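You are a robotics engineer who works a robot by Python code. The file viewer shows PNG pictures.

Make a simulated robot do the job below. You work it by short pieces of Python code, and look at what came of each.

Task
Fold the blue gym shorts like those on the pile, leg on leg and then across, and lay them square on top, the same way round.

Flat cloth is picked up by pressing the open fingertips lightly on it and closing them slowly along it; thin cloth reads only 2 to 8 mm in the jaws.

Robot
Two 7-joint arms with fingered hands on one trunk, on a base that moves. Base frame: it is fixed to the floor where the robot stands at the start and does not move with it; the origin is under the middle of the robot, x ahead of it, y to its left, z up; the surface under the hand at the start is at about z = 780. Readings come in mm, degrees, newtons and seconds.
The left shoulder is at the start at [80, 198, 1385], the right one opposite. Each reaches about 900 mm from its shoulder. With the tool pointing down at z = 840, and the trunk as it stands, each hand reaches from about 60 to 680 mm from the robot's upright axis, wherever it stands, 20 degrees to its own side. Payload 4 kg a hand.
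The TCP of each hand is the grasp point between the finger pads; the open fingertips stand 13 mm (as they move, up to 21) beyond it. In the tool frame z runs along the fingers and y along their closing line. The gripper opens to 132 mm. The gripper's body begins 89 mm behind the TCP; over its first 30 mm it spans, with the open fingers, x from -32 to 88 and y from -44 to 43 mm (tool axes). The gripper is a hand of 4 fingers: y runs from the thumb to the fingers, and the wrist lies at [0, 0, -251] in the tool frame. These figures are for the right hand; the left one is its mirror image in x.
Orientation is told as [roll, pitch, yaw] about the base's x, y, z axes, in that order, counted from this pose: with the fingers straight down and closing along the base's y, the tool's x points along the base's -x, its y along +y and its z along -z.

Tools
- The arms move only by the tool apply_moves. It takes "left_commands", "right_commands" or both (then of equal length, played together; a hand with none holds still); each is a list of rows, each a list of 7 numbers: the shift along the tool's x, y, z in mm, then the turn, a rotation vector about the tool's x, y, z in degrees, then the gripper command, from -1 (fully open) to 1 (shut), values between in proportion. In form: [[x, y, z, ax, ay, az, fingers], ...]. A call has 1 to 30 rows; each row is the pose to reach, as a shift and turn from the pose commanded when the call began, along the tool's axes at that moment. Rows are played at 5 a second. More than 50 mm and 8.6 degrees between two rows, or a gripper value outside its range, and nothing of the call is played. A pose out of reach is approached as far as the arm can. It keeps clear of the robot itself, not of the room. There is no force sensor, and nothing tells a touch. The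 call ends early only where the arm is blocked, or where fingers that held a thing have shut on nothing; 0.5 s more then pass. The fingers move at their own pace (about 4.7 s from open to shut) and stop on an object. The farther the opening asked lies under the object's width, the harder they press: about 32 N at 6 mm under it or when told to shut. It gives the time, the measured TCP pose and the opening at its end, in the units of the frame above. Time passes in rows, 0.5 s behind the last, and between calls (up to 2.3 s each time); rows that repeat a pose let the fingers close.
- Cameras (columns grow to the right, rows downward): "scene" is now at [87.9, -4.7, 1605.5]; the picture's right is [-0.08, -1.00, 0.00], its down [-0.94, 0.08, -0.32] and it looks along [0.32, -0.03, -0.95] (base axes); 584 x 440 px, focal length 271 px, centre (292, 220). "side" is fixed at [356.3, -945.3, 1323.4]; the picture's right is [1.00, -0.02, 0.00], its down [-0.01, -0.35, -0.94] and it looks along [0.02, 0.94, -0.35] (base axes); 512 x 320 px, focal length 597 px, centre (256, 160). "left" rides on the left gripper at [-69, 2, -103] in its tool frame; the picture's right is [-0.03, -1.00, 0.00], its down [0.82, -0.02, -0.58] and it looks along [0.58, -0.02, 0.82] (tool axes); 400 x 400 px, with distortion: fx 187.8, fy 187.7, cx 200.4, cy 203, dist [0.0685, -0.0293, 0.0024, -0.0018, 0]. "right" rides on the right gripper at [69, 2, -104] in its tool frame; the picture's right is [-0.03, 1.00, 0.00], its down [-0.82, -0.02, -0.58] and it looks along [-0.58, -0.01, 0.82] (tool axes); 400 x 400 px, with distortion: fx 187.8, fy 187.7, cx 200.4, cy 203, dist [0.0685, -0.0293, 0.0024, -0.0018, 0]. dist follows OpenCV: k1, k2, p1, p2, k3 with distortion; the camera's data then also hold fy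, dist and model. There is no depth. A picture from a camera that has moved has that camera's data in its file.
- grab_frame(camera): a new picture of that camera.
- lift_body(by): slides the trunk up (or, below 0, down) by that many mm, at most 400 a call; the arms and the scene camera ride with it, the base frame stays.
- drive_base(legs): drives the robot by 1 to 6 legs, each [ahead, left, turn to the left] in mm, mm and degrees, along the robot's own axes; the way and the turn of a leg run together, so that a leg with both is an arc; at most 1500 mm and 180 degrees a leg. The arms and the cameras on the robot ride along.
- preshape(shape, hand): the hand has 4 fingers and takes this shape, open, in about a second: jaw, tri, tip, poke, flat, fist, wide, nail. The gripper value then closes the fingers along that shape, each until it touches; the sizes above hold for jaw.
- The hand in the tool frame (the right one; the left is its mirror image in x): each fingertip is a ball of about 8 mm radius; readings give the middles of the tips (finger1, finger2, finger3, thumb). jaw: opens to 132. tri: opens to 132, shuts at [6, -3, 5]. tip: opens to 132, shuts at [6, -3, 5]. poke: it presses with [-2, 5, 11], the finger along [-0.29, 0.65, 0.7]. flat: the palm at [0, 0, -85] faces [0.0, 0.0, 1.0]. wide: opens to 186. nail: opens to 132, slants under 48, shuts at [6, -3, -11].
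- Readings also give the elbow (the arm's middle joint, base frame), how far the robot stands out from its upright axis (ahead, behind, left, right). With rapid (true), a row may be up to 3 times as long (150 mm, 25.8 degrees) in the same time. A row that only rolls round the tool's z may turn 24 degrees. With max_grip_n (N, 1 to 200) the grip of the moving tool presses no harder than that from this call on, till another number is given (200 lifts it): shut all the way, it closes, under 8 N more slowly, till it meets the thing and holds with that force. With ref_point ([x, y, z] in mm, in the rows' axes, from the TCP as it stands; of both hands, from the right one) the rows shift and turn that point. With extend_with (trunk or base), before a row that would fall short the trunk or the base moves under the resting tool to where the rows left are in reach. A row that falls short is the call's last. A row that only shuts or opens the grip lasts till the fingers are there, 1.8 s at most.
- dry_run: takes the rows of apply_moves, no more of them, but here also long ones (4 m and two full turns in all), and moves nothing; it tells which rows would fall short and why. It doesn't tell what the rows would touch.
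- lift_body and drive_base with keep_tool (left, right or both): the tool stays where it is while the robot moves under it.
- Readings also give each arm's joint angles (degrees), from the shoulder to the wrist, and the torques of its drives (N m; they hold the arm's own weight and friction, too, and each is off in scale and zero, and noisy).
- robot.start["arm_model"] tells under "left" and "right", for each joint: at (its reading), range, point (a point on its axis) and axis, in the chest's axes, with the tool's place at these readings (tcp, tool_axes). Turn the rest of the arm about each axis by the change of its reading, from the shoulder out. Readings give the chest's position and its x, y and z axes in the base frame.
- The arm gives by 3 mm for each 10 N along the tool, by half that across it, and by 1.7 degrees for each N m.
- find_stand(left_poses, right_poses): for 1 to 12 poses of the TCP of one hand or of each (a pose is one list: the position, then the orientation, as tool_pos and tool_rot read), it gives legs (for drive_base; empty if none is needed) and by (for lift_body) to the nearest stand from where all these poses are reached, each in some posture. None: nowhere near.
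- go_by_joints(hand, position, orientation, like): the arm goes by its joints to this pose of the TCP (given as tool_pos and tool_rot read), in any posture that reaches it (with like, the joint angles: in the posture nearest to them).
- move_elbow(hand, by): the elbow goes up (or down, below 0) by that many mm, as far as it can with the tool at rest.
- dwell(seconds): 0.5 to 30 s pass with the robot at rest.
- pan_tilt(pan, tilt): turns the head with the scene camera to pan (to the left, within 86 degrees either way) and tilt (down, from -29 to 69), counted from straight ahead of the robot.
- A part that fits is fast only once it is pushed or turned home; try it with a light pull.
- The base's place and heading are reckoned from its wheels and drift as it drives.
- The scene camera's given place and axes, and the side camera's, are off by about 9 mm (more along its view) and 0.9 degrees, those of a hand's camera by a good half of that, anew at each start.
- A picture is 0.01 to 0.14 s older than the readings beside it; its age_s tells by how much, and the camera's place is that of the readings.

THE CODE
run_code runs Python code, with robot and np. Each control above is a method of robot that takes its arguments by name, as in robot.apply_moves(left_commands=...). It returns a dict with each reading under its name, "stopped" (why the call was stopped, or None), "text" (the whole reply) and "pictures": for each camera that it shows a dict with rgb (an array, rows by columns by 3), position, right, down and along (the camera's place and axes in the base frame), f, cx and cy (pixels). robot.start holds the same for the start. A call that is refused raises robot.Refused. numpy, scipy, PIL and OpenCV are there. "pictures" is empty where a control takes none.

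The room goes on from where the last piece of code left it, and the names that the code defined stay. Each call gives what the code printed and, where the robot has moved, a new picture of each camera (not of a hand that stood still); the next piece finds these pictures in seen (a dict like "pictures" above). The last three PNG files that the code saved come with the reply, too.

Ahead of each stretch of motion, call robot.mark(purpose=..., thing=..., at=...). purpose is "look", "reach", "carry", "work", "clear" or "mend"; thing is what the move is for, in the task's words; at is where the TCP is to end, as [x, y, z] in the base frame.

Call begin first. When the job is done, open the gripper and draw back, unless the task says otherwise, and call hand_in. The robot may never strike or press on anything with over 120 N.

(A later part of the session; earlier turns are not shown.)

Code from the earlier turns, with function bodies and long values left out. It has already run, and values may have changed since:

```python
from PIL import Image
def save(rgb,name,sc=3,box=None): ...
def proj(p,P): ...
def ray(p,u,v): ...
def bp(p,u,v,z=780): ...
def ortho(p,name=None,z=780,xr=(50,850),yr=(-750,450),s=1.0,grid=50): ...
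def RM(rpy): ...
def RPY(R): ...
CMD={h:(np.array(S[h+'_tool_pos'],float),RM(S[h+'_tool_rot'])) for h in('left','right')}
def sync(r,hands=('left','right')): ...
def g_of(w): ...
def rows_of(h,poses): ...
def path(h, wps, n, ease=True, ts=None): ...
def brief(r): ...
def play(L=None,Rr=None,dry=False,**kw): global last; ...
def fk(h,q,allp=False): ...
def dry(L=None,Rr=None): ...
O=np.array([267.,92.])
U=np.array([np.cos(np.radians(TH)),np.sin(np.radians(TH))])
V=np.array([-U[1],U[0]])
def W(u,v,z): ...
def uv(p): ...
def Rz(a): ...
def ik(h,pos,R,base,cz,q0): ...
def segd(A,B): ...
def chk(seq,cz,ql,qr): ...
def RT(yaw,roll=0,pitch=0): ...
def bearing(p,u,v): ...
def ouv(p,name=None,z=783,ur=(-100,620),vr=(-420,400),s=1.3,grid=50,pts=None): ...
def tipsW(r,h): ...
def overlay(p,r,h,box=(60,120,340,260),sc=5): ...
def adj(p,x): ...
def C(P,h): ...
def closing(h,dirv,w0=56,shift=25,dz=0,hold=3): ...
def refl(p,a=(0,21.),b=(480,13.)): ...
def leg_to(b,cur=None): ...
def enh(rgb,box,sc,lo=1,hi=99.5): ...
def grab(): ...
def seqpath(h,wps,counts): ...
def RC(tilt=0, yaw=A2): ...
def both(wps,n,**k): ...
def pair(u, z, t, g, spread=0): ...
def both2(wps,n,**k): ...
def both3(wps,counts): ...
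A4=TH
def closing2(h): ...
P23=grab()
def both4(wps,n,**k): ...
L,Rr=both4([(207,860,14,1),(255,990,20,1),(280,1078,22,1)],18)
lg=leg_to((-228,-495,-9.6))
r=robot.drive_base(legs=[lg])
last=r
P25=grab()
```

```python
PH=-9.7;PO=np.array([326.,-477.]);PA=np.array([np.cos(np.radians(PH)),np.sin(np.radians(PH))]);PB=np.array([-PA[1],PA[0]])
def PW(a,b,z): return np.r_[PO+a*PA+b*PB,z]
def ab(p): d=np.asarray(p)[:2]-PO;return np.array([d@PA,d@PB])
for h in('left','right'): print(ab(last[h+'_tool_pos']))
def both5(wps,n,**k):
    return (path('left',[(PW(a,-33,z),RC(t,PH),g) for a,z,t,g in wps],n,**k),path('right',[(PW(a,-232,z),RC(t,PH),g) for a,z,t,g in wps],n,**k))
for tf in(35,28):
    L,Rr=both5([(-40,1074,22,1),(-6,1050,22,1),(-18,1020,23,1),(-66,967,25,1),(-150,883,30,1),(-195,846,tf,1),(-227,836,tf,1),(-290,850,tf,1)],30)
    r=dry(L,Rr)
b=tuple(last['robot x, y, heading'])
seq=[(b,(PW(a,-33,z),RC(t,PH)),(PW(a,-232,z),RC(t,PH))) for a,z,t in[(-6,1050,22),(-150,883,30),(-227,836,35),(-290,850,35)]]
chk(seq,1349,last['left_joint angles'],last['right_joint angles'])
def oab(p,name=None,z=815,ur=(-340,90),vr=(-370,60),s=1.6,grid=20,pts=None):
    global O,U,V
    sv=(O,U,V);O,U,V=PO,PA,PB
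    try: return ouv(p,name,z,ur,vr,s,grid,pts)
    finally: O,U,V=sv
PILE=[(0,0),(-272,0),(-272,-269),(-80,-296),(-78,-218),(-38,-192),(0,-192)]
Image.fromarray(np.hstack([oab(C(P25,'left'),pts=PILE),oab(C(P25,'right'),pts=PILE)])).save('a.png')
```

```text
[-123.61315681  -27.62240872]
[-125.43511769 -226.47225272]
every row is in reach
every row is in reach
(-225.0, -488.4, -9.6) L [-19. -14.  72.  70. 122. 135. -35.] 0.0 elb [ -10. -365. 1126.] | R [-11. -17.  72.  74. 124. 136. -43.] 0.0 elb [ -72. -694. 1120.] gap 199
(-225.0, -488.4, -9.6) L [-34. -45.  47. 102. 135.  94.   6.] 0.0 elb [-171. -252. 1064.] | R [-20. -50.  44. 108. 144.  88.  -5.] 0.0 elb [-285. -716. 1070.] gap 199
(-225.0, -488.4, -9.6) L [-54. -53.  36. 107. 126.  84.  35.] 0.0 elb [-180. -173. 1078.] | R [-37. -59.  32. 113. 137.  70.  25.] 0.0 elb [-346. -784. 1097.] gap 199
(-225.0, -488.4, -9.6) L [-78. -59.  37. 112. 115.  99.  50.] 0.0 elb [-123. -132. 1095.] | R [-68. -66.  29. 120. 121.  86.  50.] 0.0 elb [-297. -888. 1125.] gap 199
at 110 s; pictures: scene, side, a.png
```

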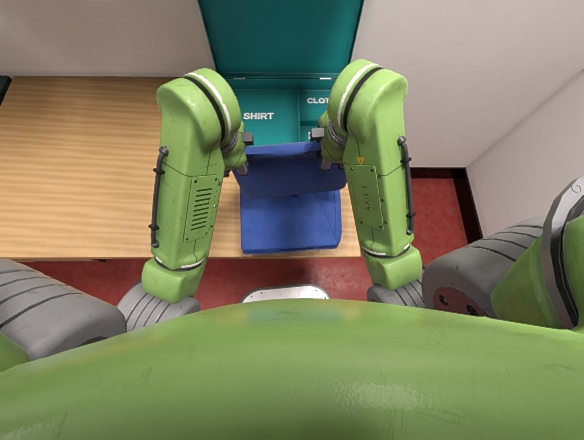

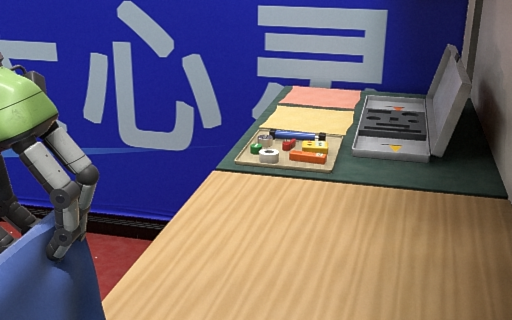

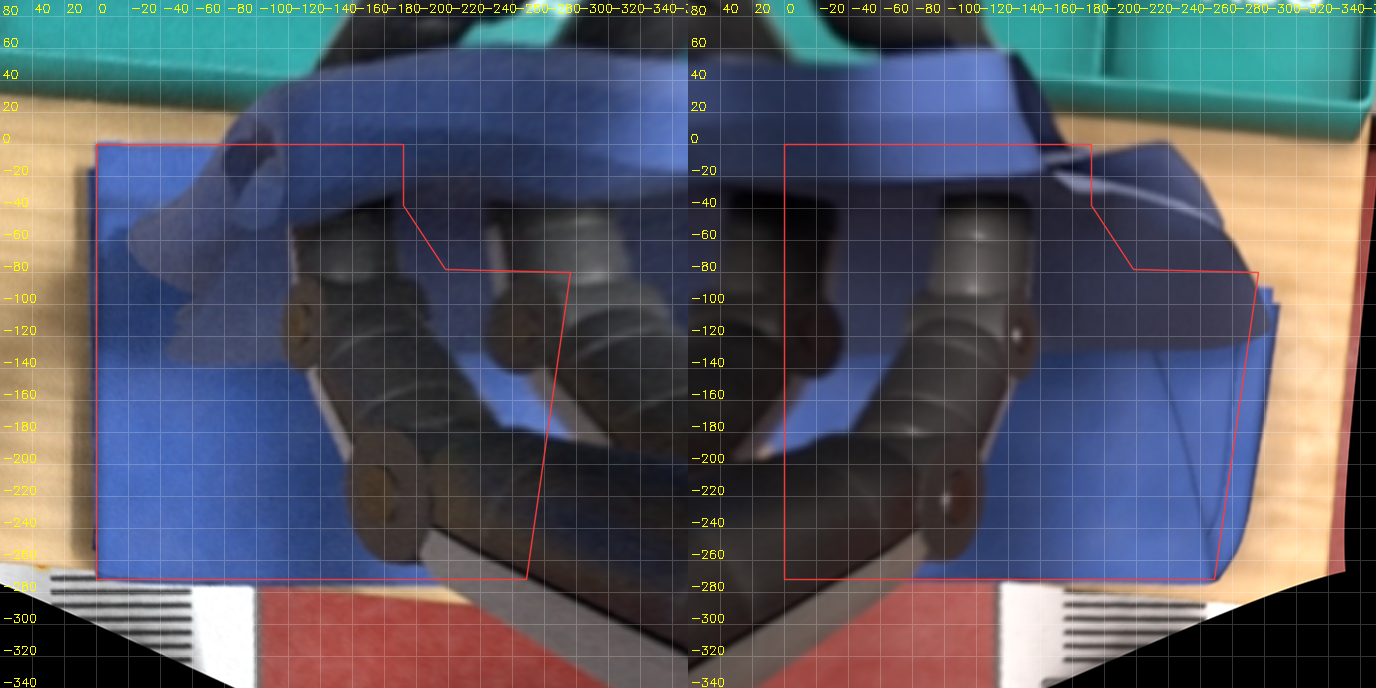

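```python
L,Rr=both5([(-45,1074,22,1),(-10,1050,22,1),(-20,1018,23,1),(-64,970,25,1)],20)
r=dry(L,Rr)
if 'every row is in reach' in r['text']:
    robot.mark(purpose='carry',thing='folded blue gym shorts onto the pile',at=list(PW(-227,-232,836).round()))
    r=play(L,Rr)
    P26=grab()
    Image.fromarray(np.hstack([oab(C(P26,'left'),pts=PILE),oab(C(P26,'right'),pts=PILE)])).save('a.png')
    Image.fromarray(np.hstack([enh(P26[h]['rgb'],(60,0,340,260),2.5) for h in('left','right')])).save('b.png')
```

```text
every row is in reach
t 115.1 stopped None
left [255.0, -499.2, 970.3] [-24.8, 0.1, 80.2] w 16.1 elbow [-84.0, -324.0, 1076.0] q [-24.2, -29.5, 59.9, 89.9, 129.2, 120.0, -20.0]
   tips [[-17.7, 9.1, 0.9], [16.8, 9.4, 2.6], [18.1, -8.8, 1.9], [-18.0, -9.5, 1.8]] tq [-0.31, 5.8, 9.48, 7.02, -1.08, -0.78, -0.08]
right [220.9, -695.3, 970.4] [-25.0, -0.1, 80.2] w 16.9 elbow [-165.0, -694.0, 1073.0] q [-13.0, -33.1, 58.7, 95.4, 134.3, 118.8, -28.9]
   tips [[17.8, 8.3, 1.3], [-17.4, 8.3, 1.5], [-17.8, -11.3, 2.9], [17.7, -10.5, 3.2]] tq [-0.06, 4.01, 11.91, 7.51, -0.55, -0.61, -0.07]
base [-225.1, -488.6, -9.6] chest [-222.5, -486.8, 1349.1]
at 115 s; pictures: scene, right, left, side, a.png, b.png
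```

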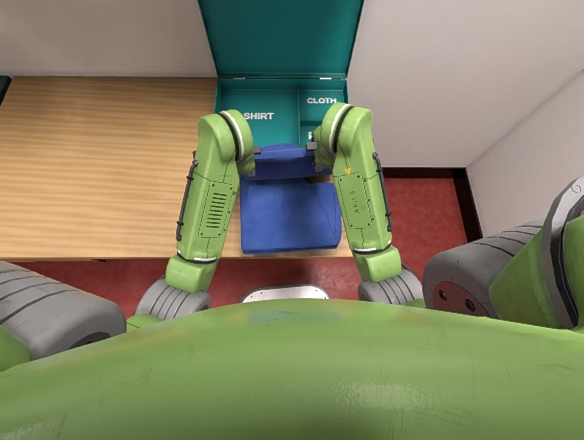

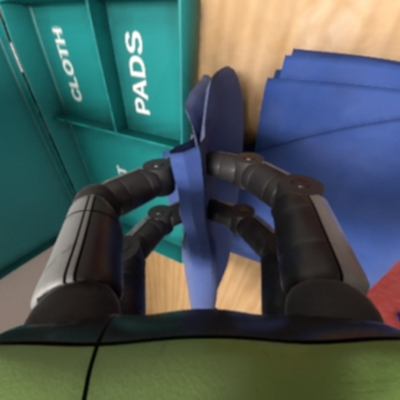

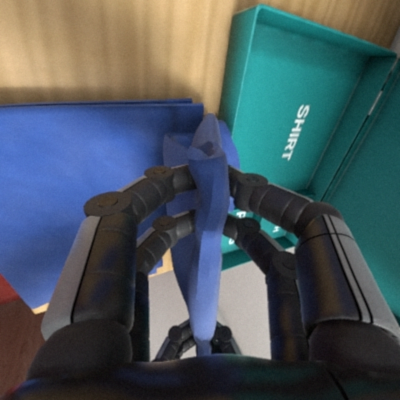

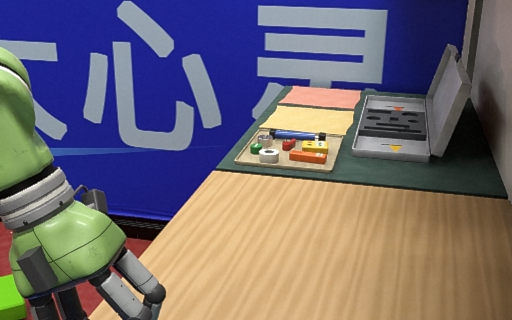

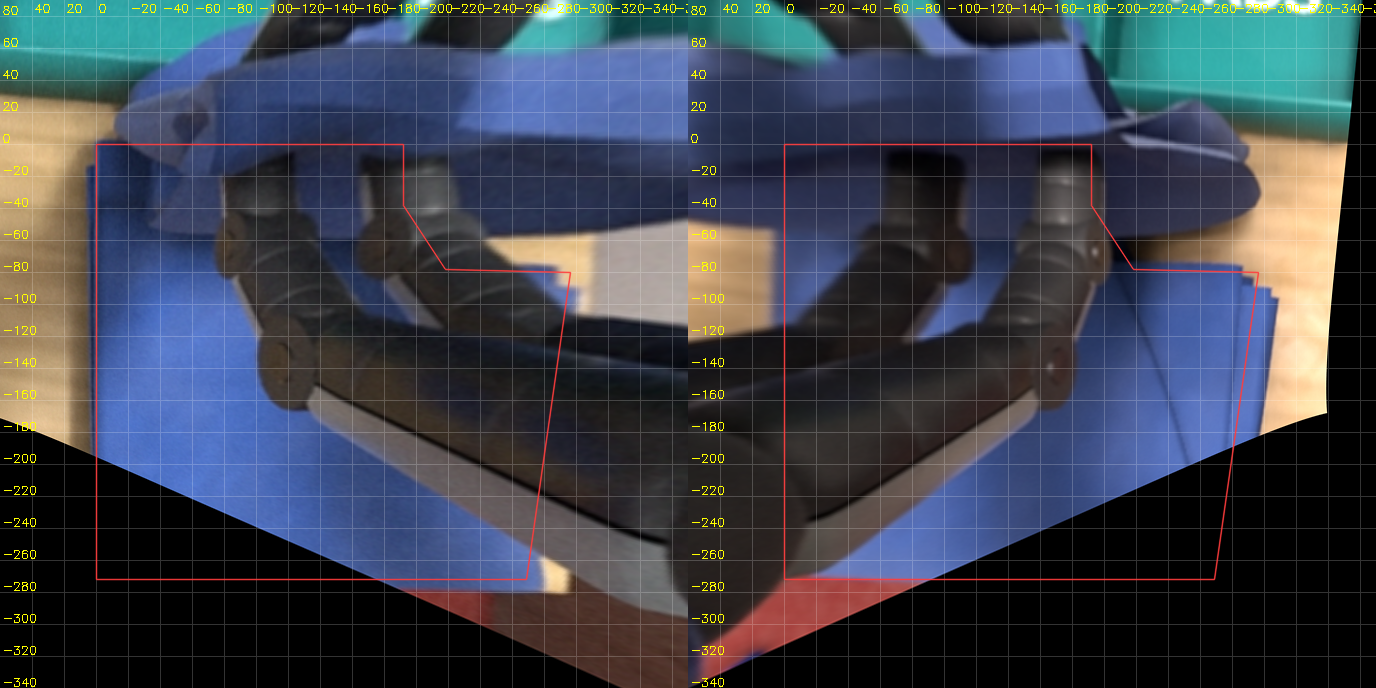

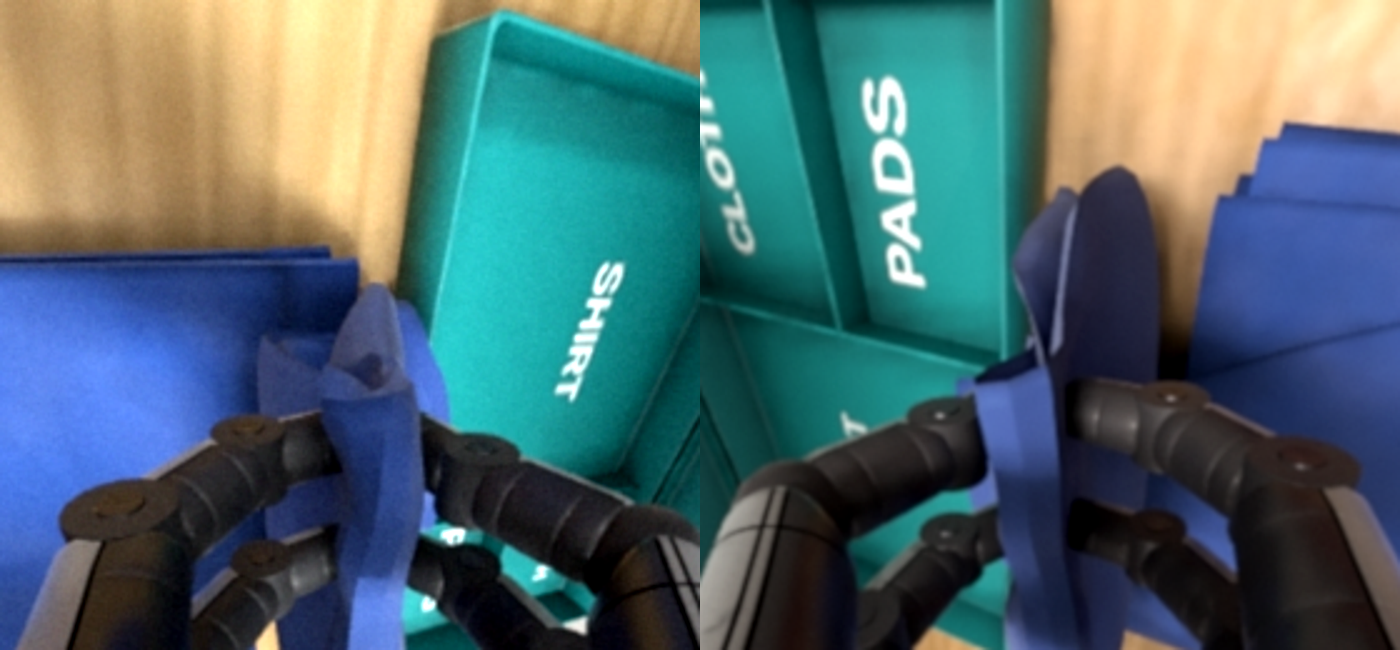

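```python
L,Rr=both5([(-98,955,26,1),(-160,893,30,1),(-200,851,34,1),(-224,838,35,1)],20)
r=dry(L,Rr)
if 'every row is in reach' in r['text']:
    r=play(L,Rr)
    P27=grab()
    Image.fromarray(np.hstack([oab(C(P27,'left'),z=822,pts=PILE),oab(C(P27,'right'),z=822,pts=PILE)])).save('a.png')
    oab(P27['scene'],'b.png',z=822,s=2.2)
    Image.fromarray(np.hstack([enh(P27[h]['rgb'],(0,0,400,340),1.8) for h in('left','right')])).save('c.png')
```

```text
every row is in reach
t 119.7 stopped None
left [97.6, -472.7, 841.2] [-34.9, 0.2, 80.2] w 16.1 elbow [-176.0, -171.0, 1074.0] q [-54.8, -51.9, 34.4, 109.3, 125.9, 85.7, 34.0]
   tips [[-17.7, 9.1, 0.9], [16.8, 9.4, 2.6], [18.1, -8.8, 1.9], [-18.0, -9.5, 1.8]] tq [-0.56, -3.38, 3.62, 5.01, 0.2, 0.21, -0.13]
right [64.4, -668.3, 841.9] [-35.5, -0.3, 80.2] w 16.5 elbow [-351.0, -781.0, 1089.0] q [-36.4, -54.8, 23.6, 120.0, 137.1, 71.7, 23.0]
   tips [[17.8, 8.3, 1.3], [-17.1, 8.9, 0.9], [-17.8, -11.3, 2.9], [17.7, -10.5, 3.2]] tq [-0.88, -6.55, 1.08, 3.94, 0.34, 0.78, -0.13]
base [-225.1, -488.6, -9.6] chest [-224.2, -486.2, 1348.1]
at 120 s; pictures: scene, right, left, side, a.png, b.png, c.png
```

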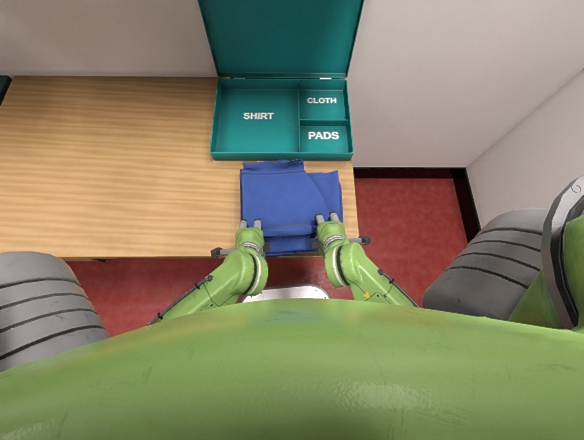

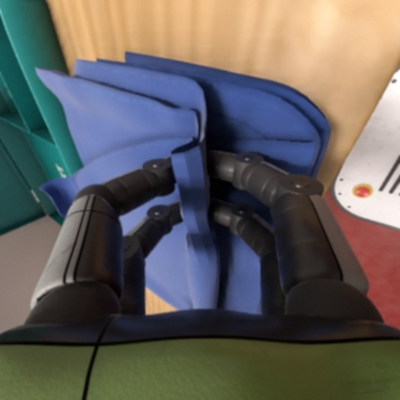

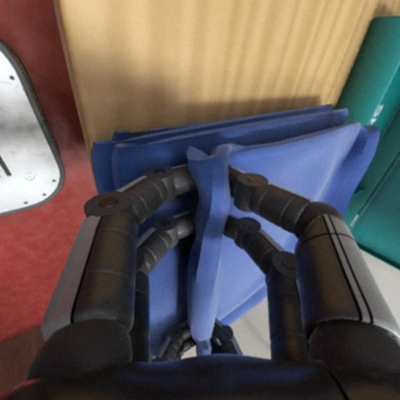

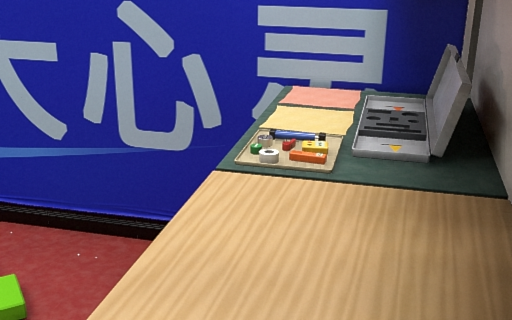

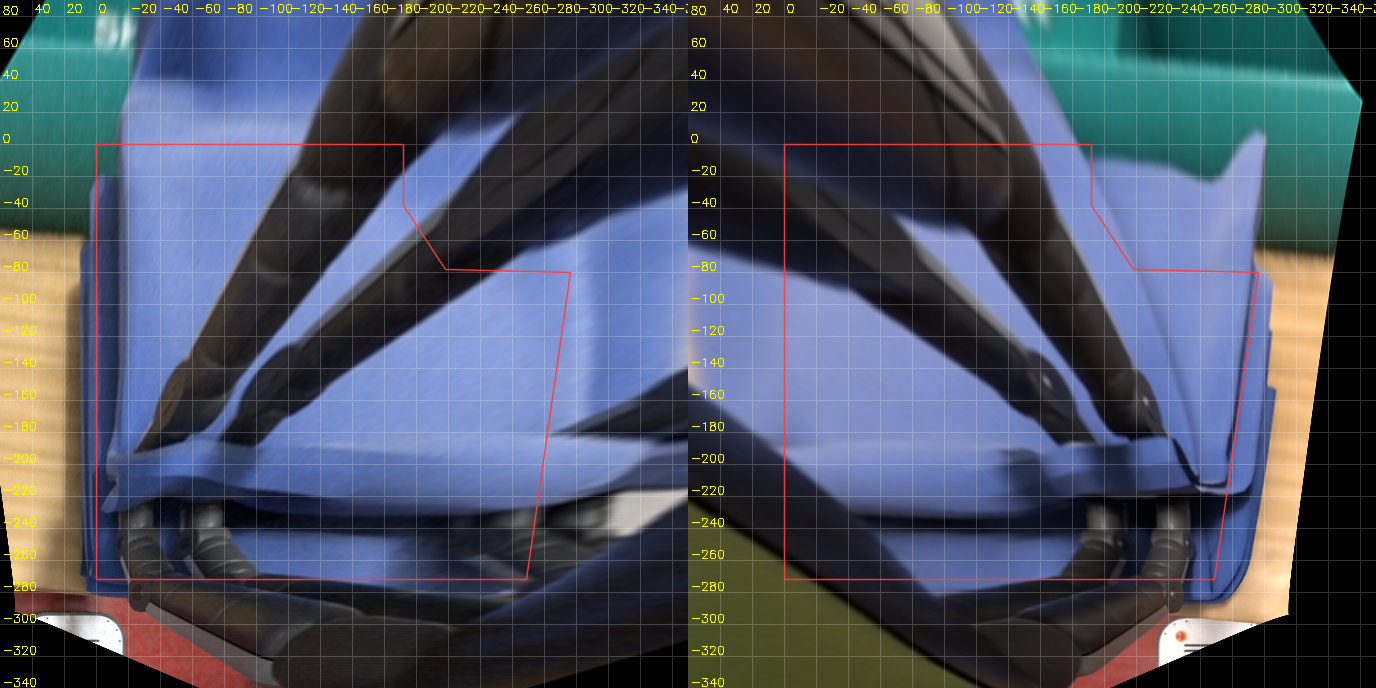

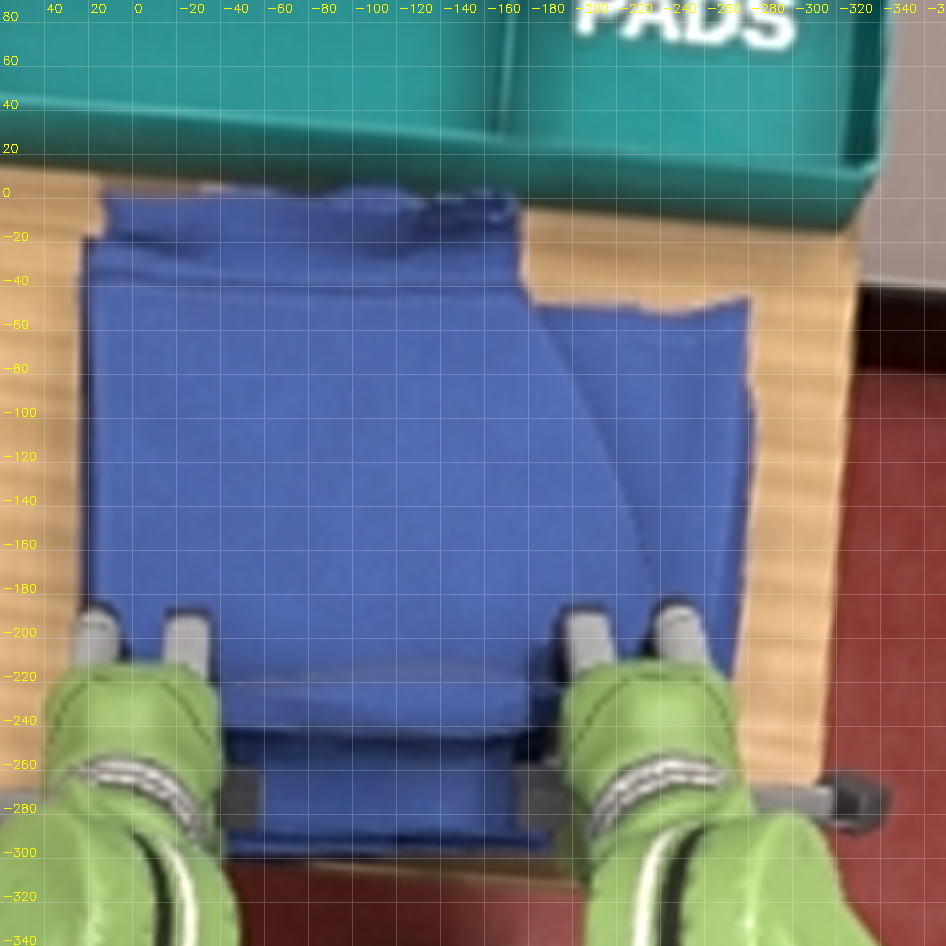

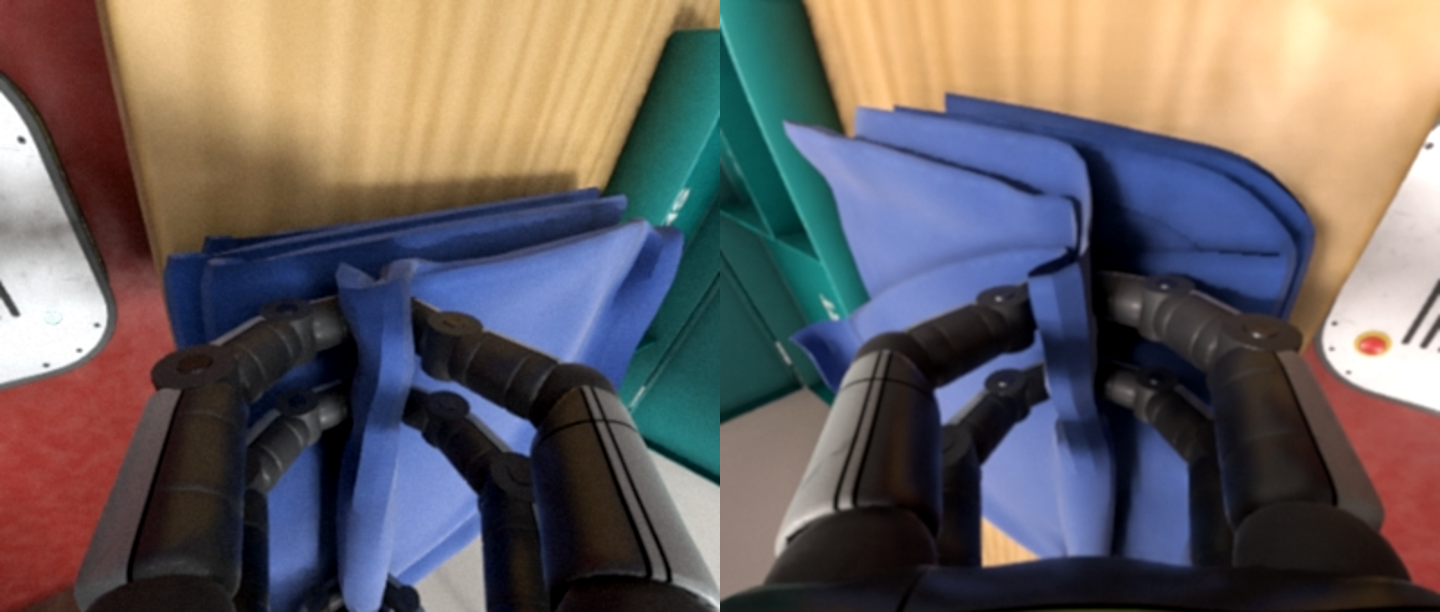

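```python
def both6(wps,counts):
    return (seqpath('left',[(PW(a,-33,z),RC(t,PH),g) for a,z,t,g in wps],counts),seqpath('right',[(PW(a,-232,z),RC(t,PH),g) for a,z,t,g in wps],counts))
g44=g_of(44)
L,Rr=both6([(-228,846,35,1),(-243,846,35,1)],[2,3])
r=dry(L,Rr)
if 'every row is in reach' in r['text']:
    r=play(L,Rr)
    L,Rr=both6([(-245,861,35,g44),(-292,880,30,g44),(-305,935,18,g44)],[9,5,6])
    r=dry(L,Rr)
    if 'every row is in reach' in r['text']:
        robot.mark(purpose='clear',thing='let go of the folded shorts on the pile',at=list(Rr[-1][0].round()))
        r=play(L,Rr)
        P28=grab()
        Image.fromarray(np.hstack([oab(C(P28,'left'),z=828,pts=PILE),oab(C(P28,'right'),z=828,pts=PILE)])).save('a.png')
        oab(P28['scene'],'b.png',z=828,s=2.2,pts=[(a-12,b+22) for a,b in PILE])
        Image.fromarray(np.hstack([enh(P28[h]['rgb'],(0,0,400,340),1.8) for h in('left','right')])).save('c.png')
```

```text
every row is in reach
t 121.7 stopped None
left [79.0, -468.8, 847.1] [-34.8, 0.1, 80.2] w 15.8 elbow [-165.0, -156.0, 1080.0] q [-60.7, -55.6, 36.8, 110.6, 122.7, 89.5, 37.8]
   tips [[-17.7, 9.1, 0.9], [16.8, 9.4, 2.6], [18.1, -8.8, 1.9], [-18.0, -9.5, 1.8]] tq [-0.13, -3.23, 4.51, 6.45, -0.84, -0.3, -0.13]
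right [44.2, -665.2, 847.7] [-35.0, -0.1, 80.1] w 16.5 elbow [-351.0, -809.0, 1095.0] q [-43.3, -56.7, 21.6, 124.1, 132.8, 76.0, 28.3]
   tips [[17.8, 8.3, 1.3], [-17.1, 8.9, 0.9], [-17.8, -11.3, 2.9], [17.7, -10.5, 3.2]] tq [-0.17, -5.51, 3.32, 6.41, -0.37, 0.12, -0.1]
base [-225.1, -488.6, -9.6] chest [-224.0, -486.5, 1345.3]
every row is in reach
t 127.2 stopped None
left [18.3, -458.8, 935.1] [-18.1, 0.0, 80.3] w 42.9 elbow [-163.0, -172.0, 1080.0] q [-59.4, -56.1, 43.1, 127.6, 115.8, 131.9, 5.7]
   tips [[-17.8, 30.5, 6.5], [18.5, 30.0, 5.9], [18.4, -30.1, 4.6], [-18.3, -29.8, 4.6]] tq [-0.84, -2.45, 5.16, 6.78, -0.52, -0.44, -0.09]
right [-15.9, -655.5, 935.5] [-18.0, -0.2, 80.4] w 44.0 elbow [-351.0, -797.0, 1110.9] q [-40.3, -65.5, 37.3, 136.9, 129.8, 116.2, -0.9]
   tips [[18.2, 30.3, 5.1], [-17.5, 30.4, 4.3], [-17.8, -30.9, 4.5], [18.1, -30.2, 4.5]] tq [-0.21, -3.97, 5.04, 6.92, -0.18, -0.29, -0.08]
base [-225.1, -488.6, -9.6] chest [-224.4, -486.4, 1345.4]
at 127 s; pictures: scene, right, left, side, a.png, b.png, c.png
```

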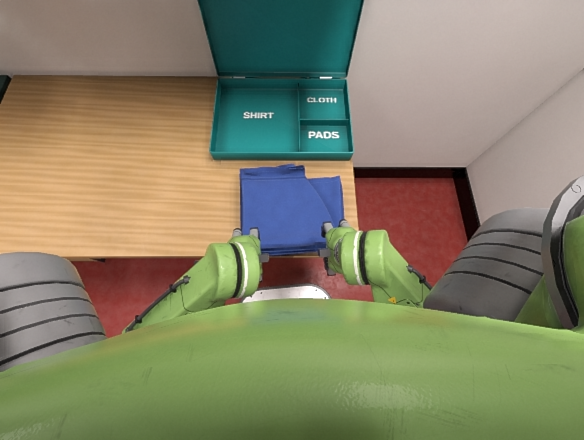

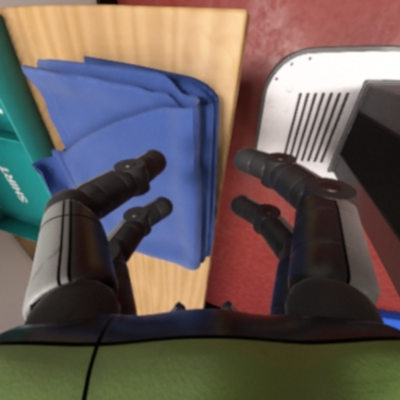

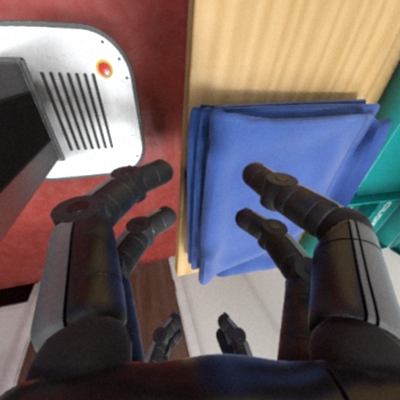

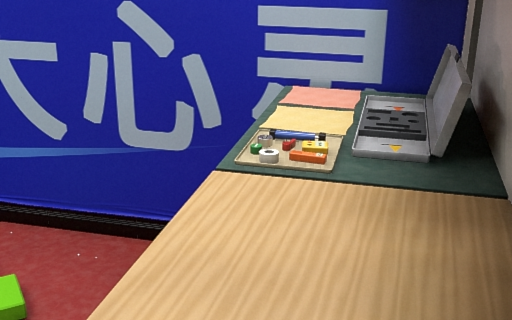

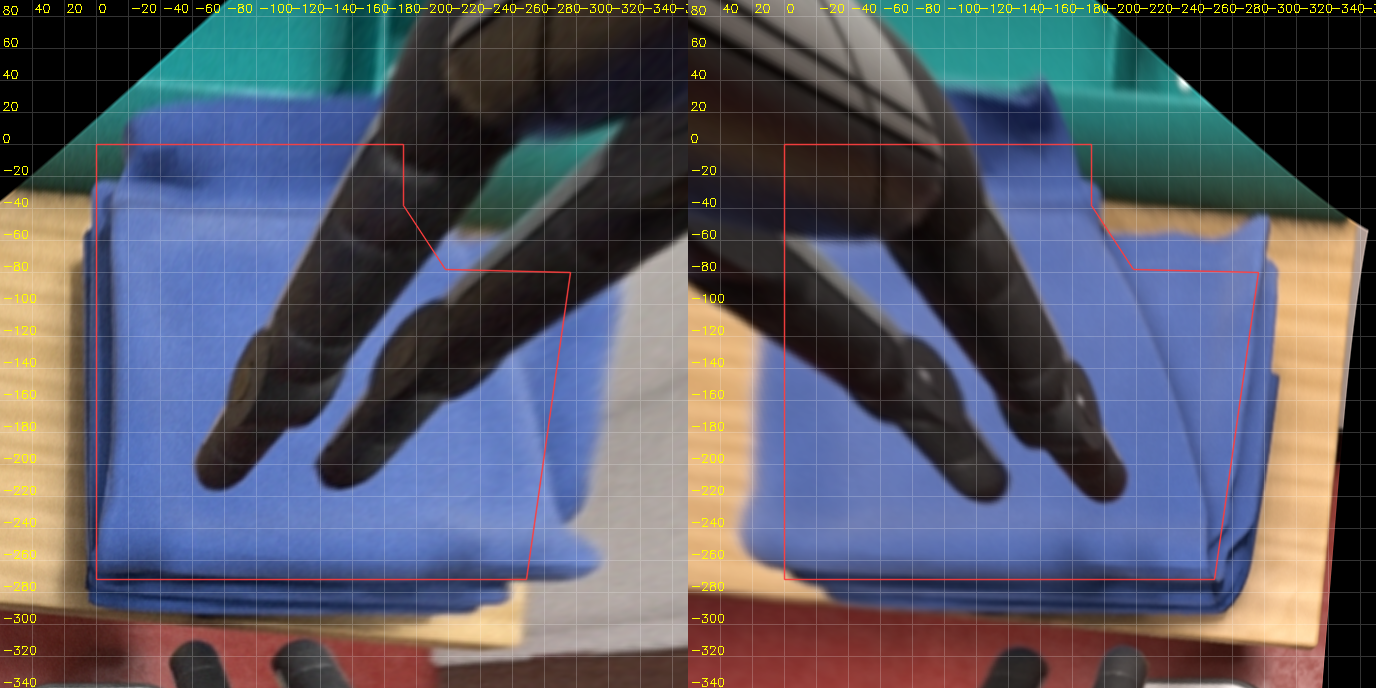

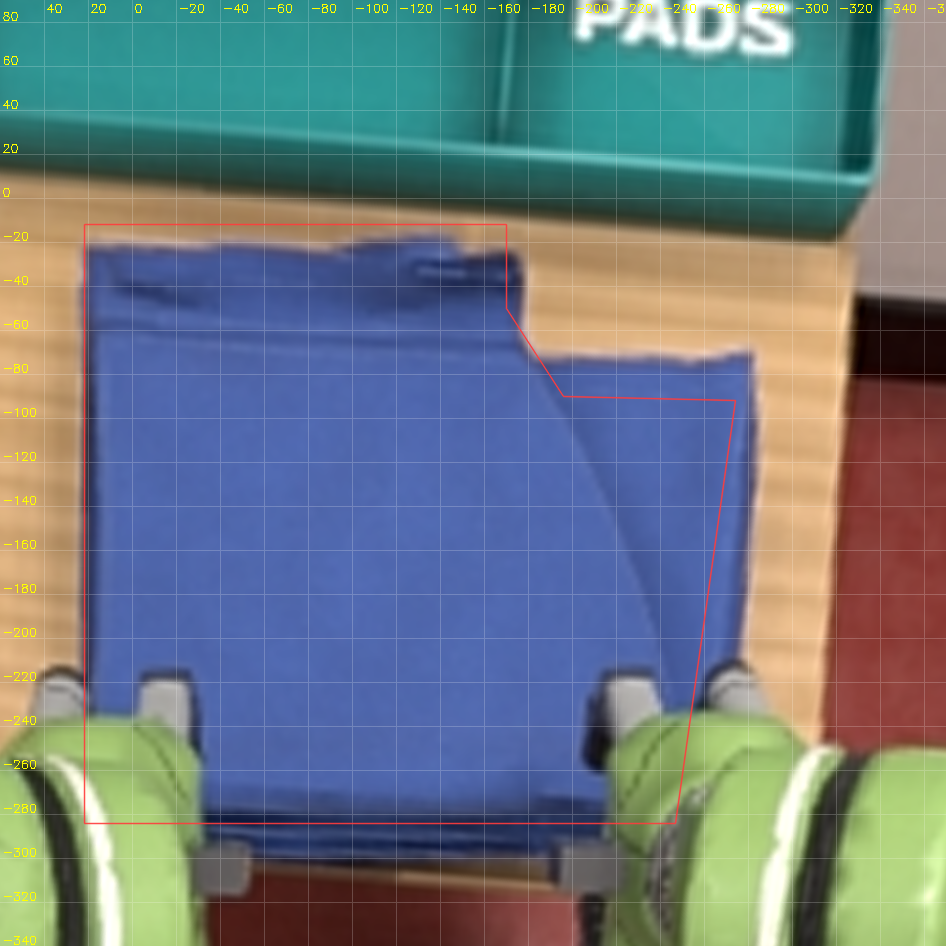

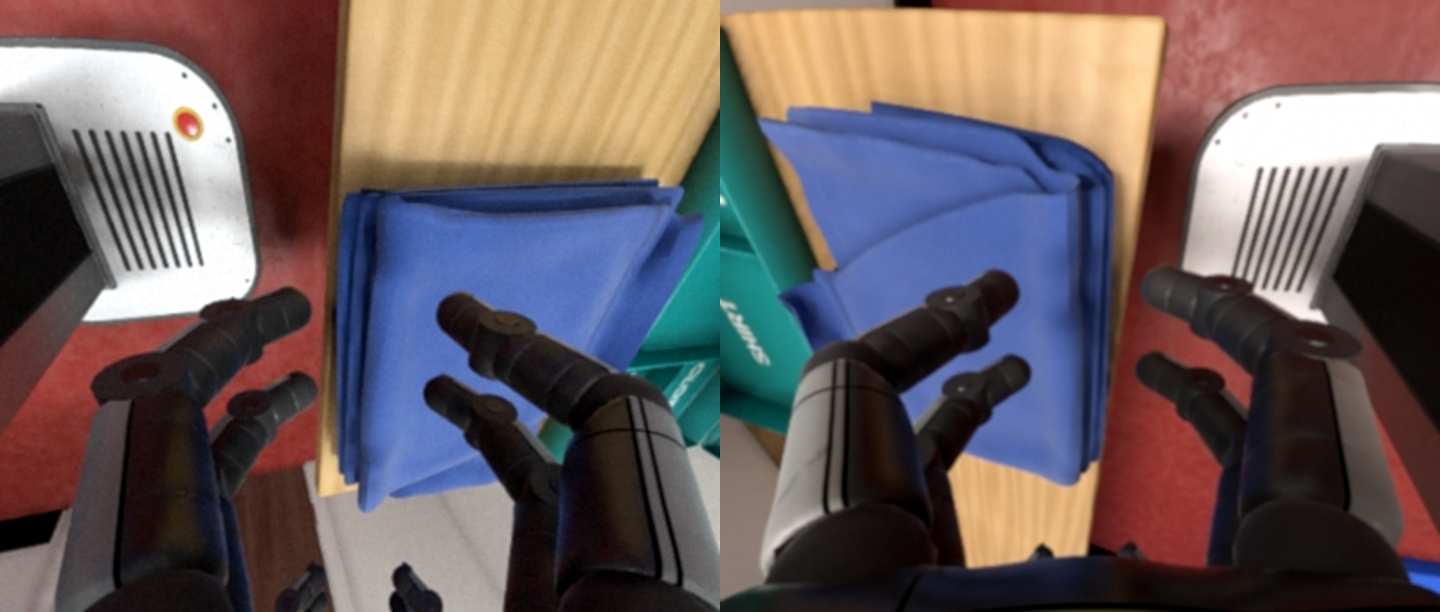

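```python
Image.fromarray(np.hstack([enh(P28['left']['rgb'],(290,85,400,235),6),enh(P28['right']['rgb'],(10,55,120,205),6)])).save('a.png')
Image.fromarray(enh(P28['scene']['rgb'],(228,152,356,262),9)).save('b.png')
ims=[oab(C(P28,h),z=z,ur=(-100,60),vr=(-240,40),s=1.6) for z in(845,860) for h in('left','right')]+[oab(P28['scene'],z=z,ur=(-112,48),vr=(-218,62),s=1.6) for z in(845,860)]
Image.fromarray(np.vstack([np.hstack([ims[0],ims[1],ims[4]]),np.hstack([ims[2],ims[3],ims[5]])])).save('c.png')
```

```text
at 127 s; pictures: a.png, b.png, c.png
```

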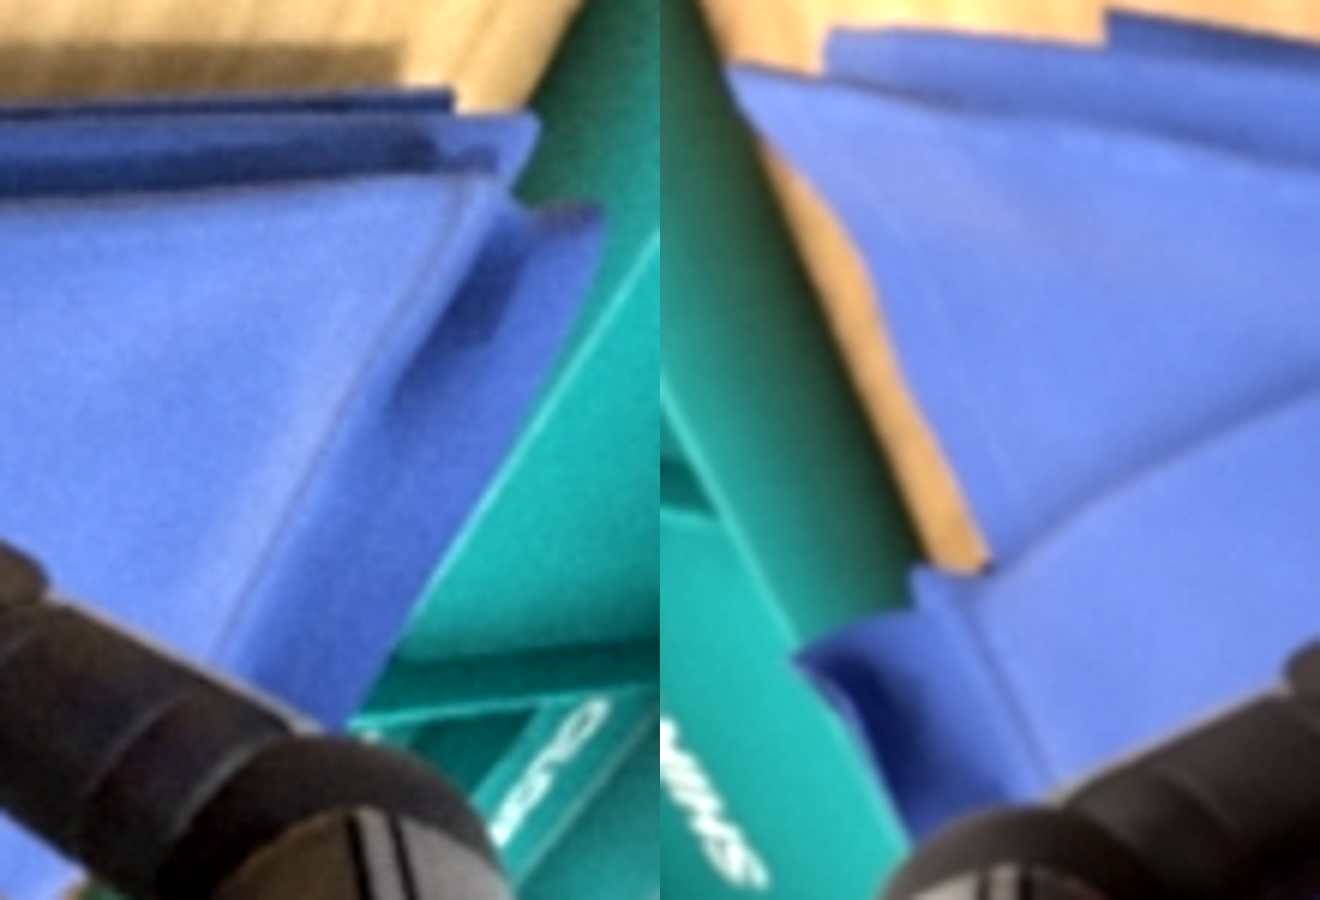

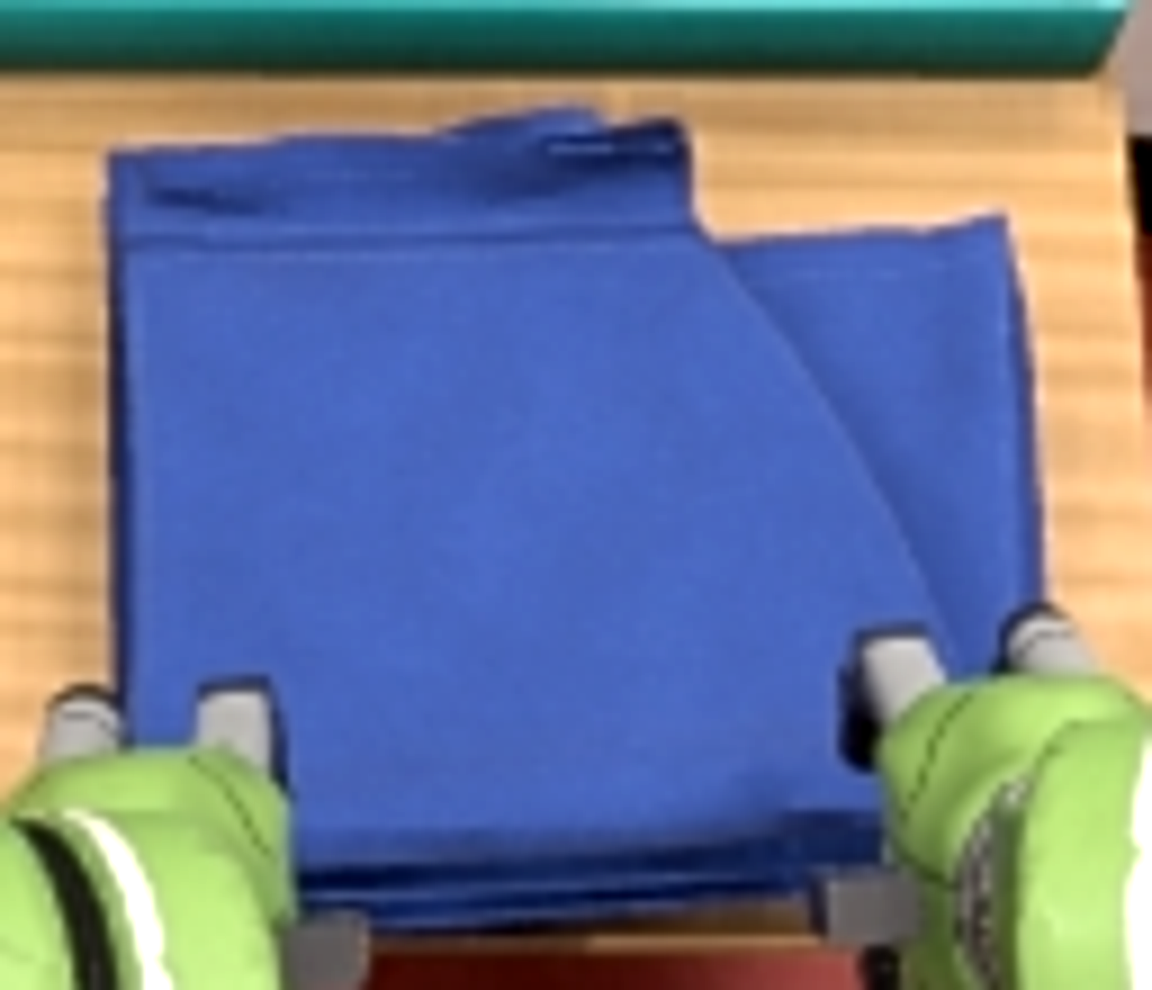

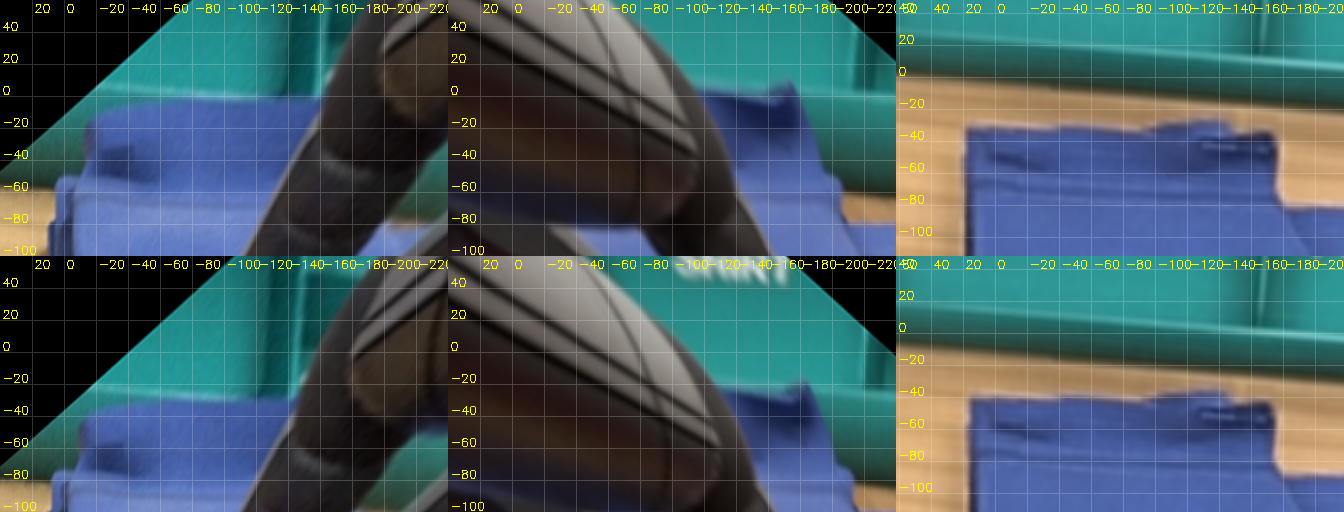

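```python
g16=g_of(16)
def both7(wps,counts):
    return (seqpath('left',[(PW(a,bl,z),RC(t,PH),g) for a,bl,br,z,t,g in wps],counts),seqpath('right',[(PW(a,br,z),RC(t,PH),g) for a,bl,br,z,t,g in wps],counts))
wp=[(-190,-31,-190,915,8,g16),(-98,-30,-163,866,2,g16),(-78,-30,-162,849,0,g16),(-42,-30,-162,843,0,g16),(-34,-30,-162,834,0,g16),(-34,-30,-162,834,0,g16)]
L,Rr=both7(wp,[8,5,2,4,3,3])
r=dry(L,Rr)
if 'every row is in reach' in r['text']:
    robot.mark(purpose='work',thing='smooth the waistband of the shorts on the pile',at=list(Rr[-1][0].round()))
    r=play(L,Rr)
    for h in('left','right'): print(h,np.array(r[h+'_tool_pos'])-CMD[h][0],tipsW(r,h)[:,2])
    P29=grab()
    Image.fromarray(np.hstack([enh(P29[h]['rgb'],(80,60,320,340),3) for h in('left','right')])).save('c.png')
```

```text
every row is in reach
t 132.7 stopped None
left [284.5, -502.4, 845.6] [-0.3, 0.4, 80.0] w 14.3 elbow [13.0, -366.0, 1072.0] q [-16.5, 2.0, 36.9, 62.1, 136.1, 125.7, -28.0]
   tips [[-17.6, 15.6, 6.0], [17.9, 15.4, 5.2], [18.1, -13.5, 5.9], [-17.2, -14.8, 5.2]] tq [-0.62, 5.53, 4.59, 2.36, -0.72, -1.55, -0.1]
right [262.1, -630.5, 845.7] [-0.5, -0.2, 80.4] w 15.0 elbow [-39.0, -675.0, 1067.0] q [-17.7, 4.1, 32.5, 65.3, 135.0, 127.0, -27.4]
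   tips [[18.1, 15.6, 5.3], [-17.6, 14.6, 4.6], [-18.1, -15.4, 5.8], [19.3, -14.9, 4.8]] tq [-0.24, 3.97, 4.89, 1.9, -0.43, -1.42, 0.0]
base [-225.2, -488.6, -9.6] chest [-229.6, -485.1, 1348.2]
left [-2.93140066 -1.55753483 11.6       ] [839.39567923 840.44453068 839.89726925 840.3576107 ]
right [-3.09080256  0.45532309 11.7       ] [840.20092018 841.034232   840.0978248  840.96286703]
at 133 s; pictures: scene, right, left, side, c.png
```

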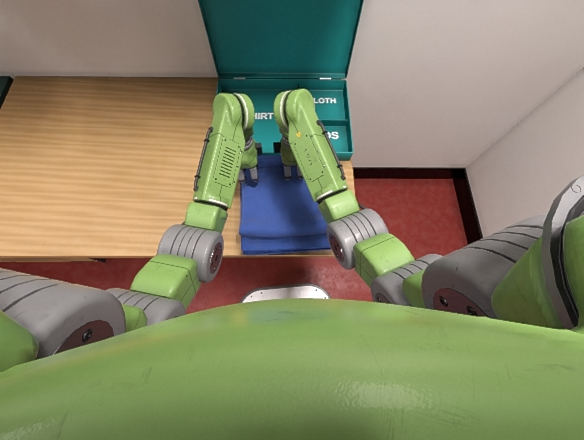

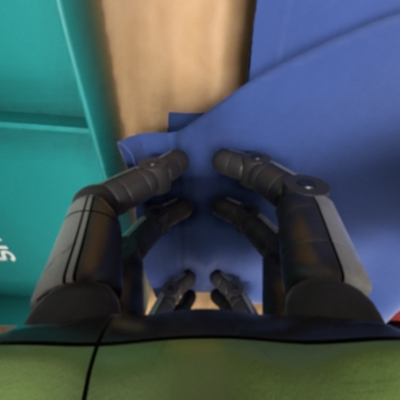

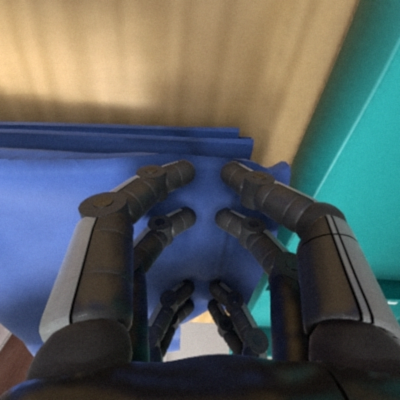

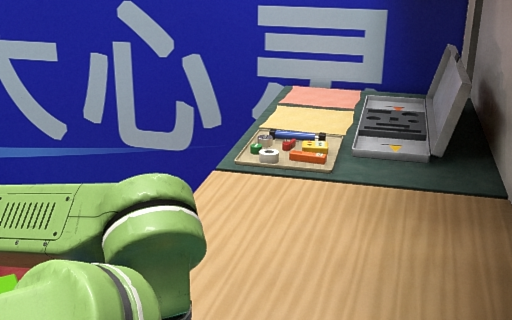

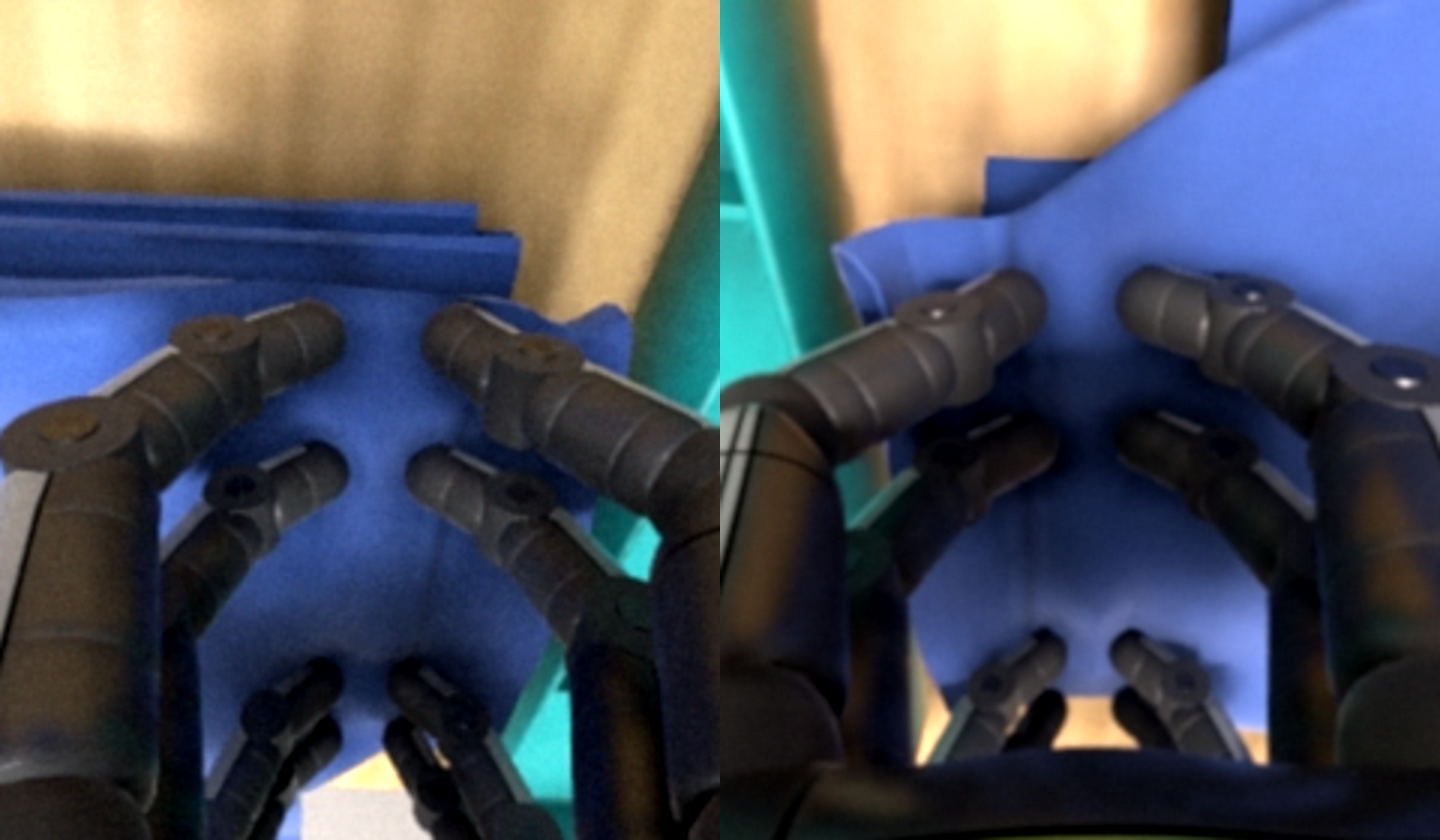

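```python
ims=[oab(C(P25,'left'),z=829),oab(C(P26,'right'),z=829)]
Image.fromarray(np.hstack(ims)).save('a.png')
Image.fromarray(np.hstack([oab(C(P29,h),z=834,ur=(-200,70)) for h in('left','right')])).save('b.png')
Image.fromarray(np.hstack([oab(P[k],z=835,s=1.7,ur=(-330,50),vr=(-320,70)) for P,k in((P28,'scene'),(P29,'scene'))])).save('c.png')
```

```text
at 133 s; pictures: a.png, b.png, c.png
```

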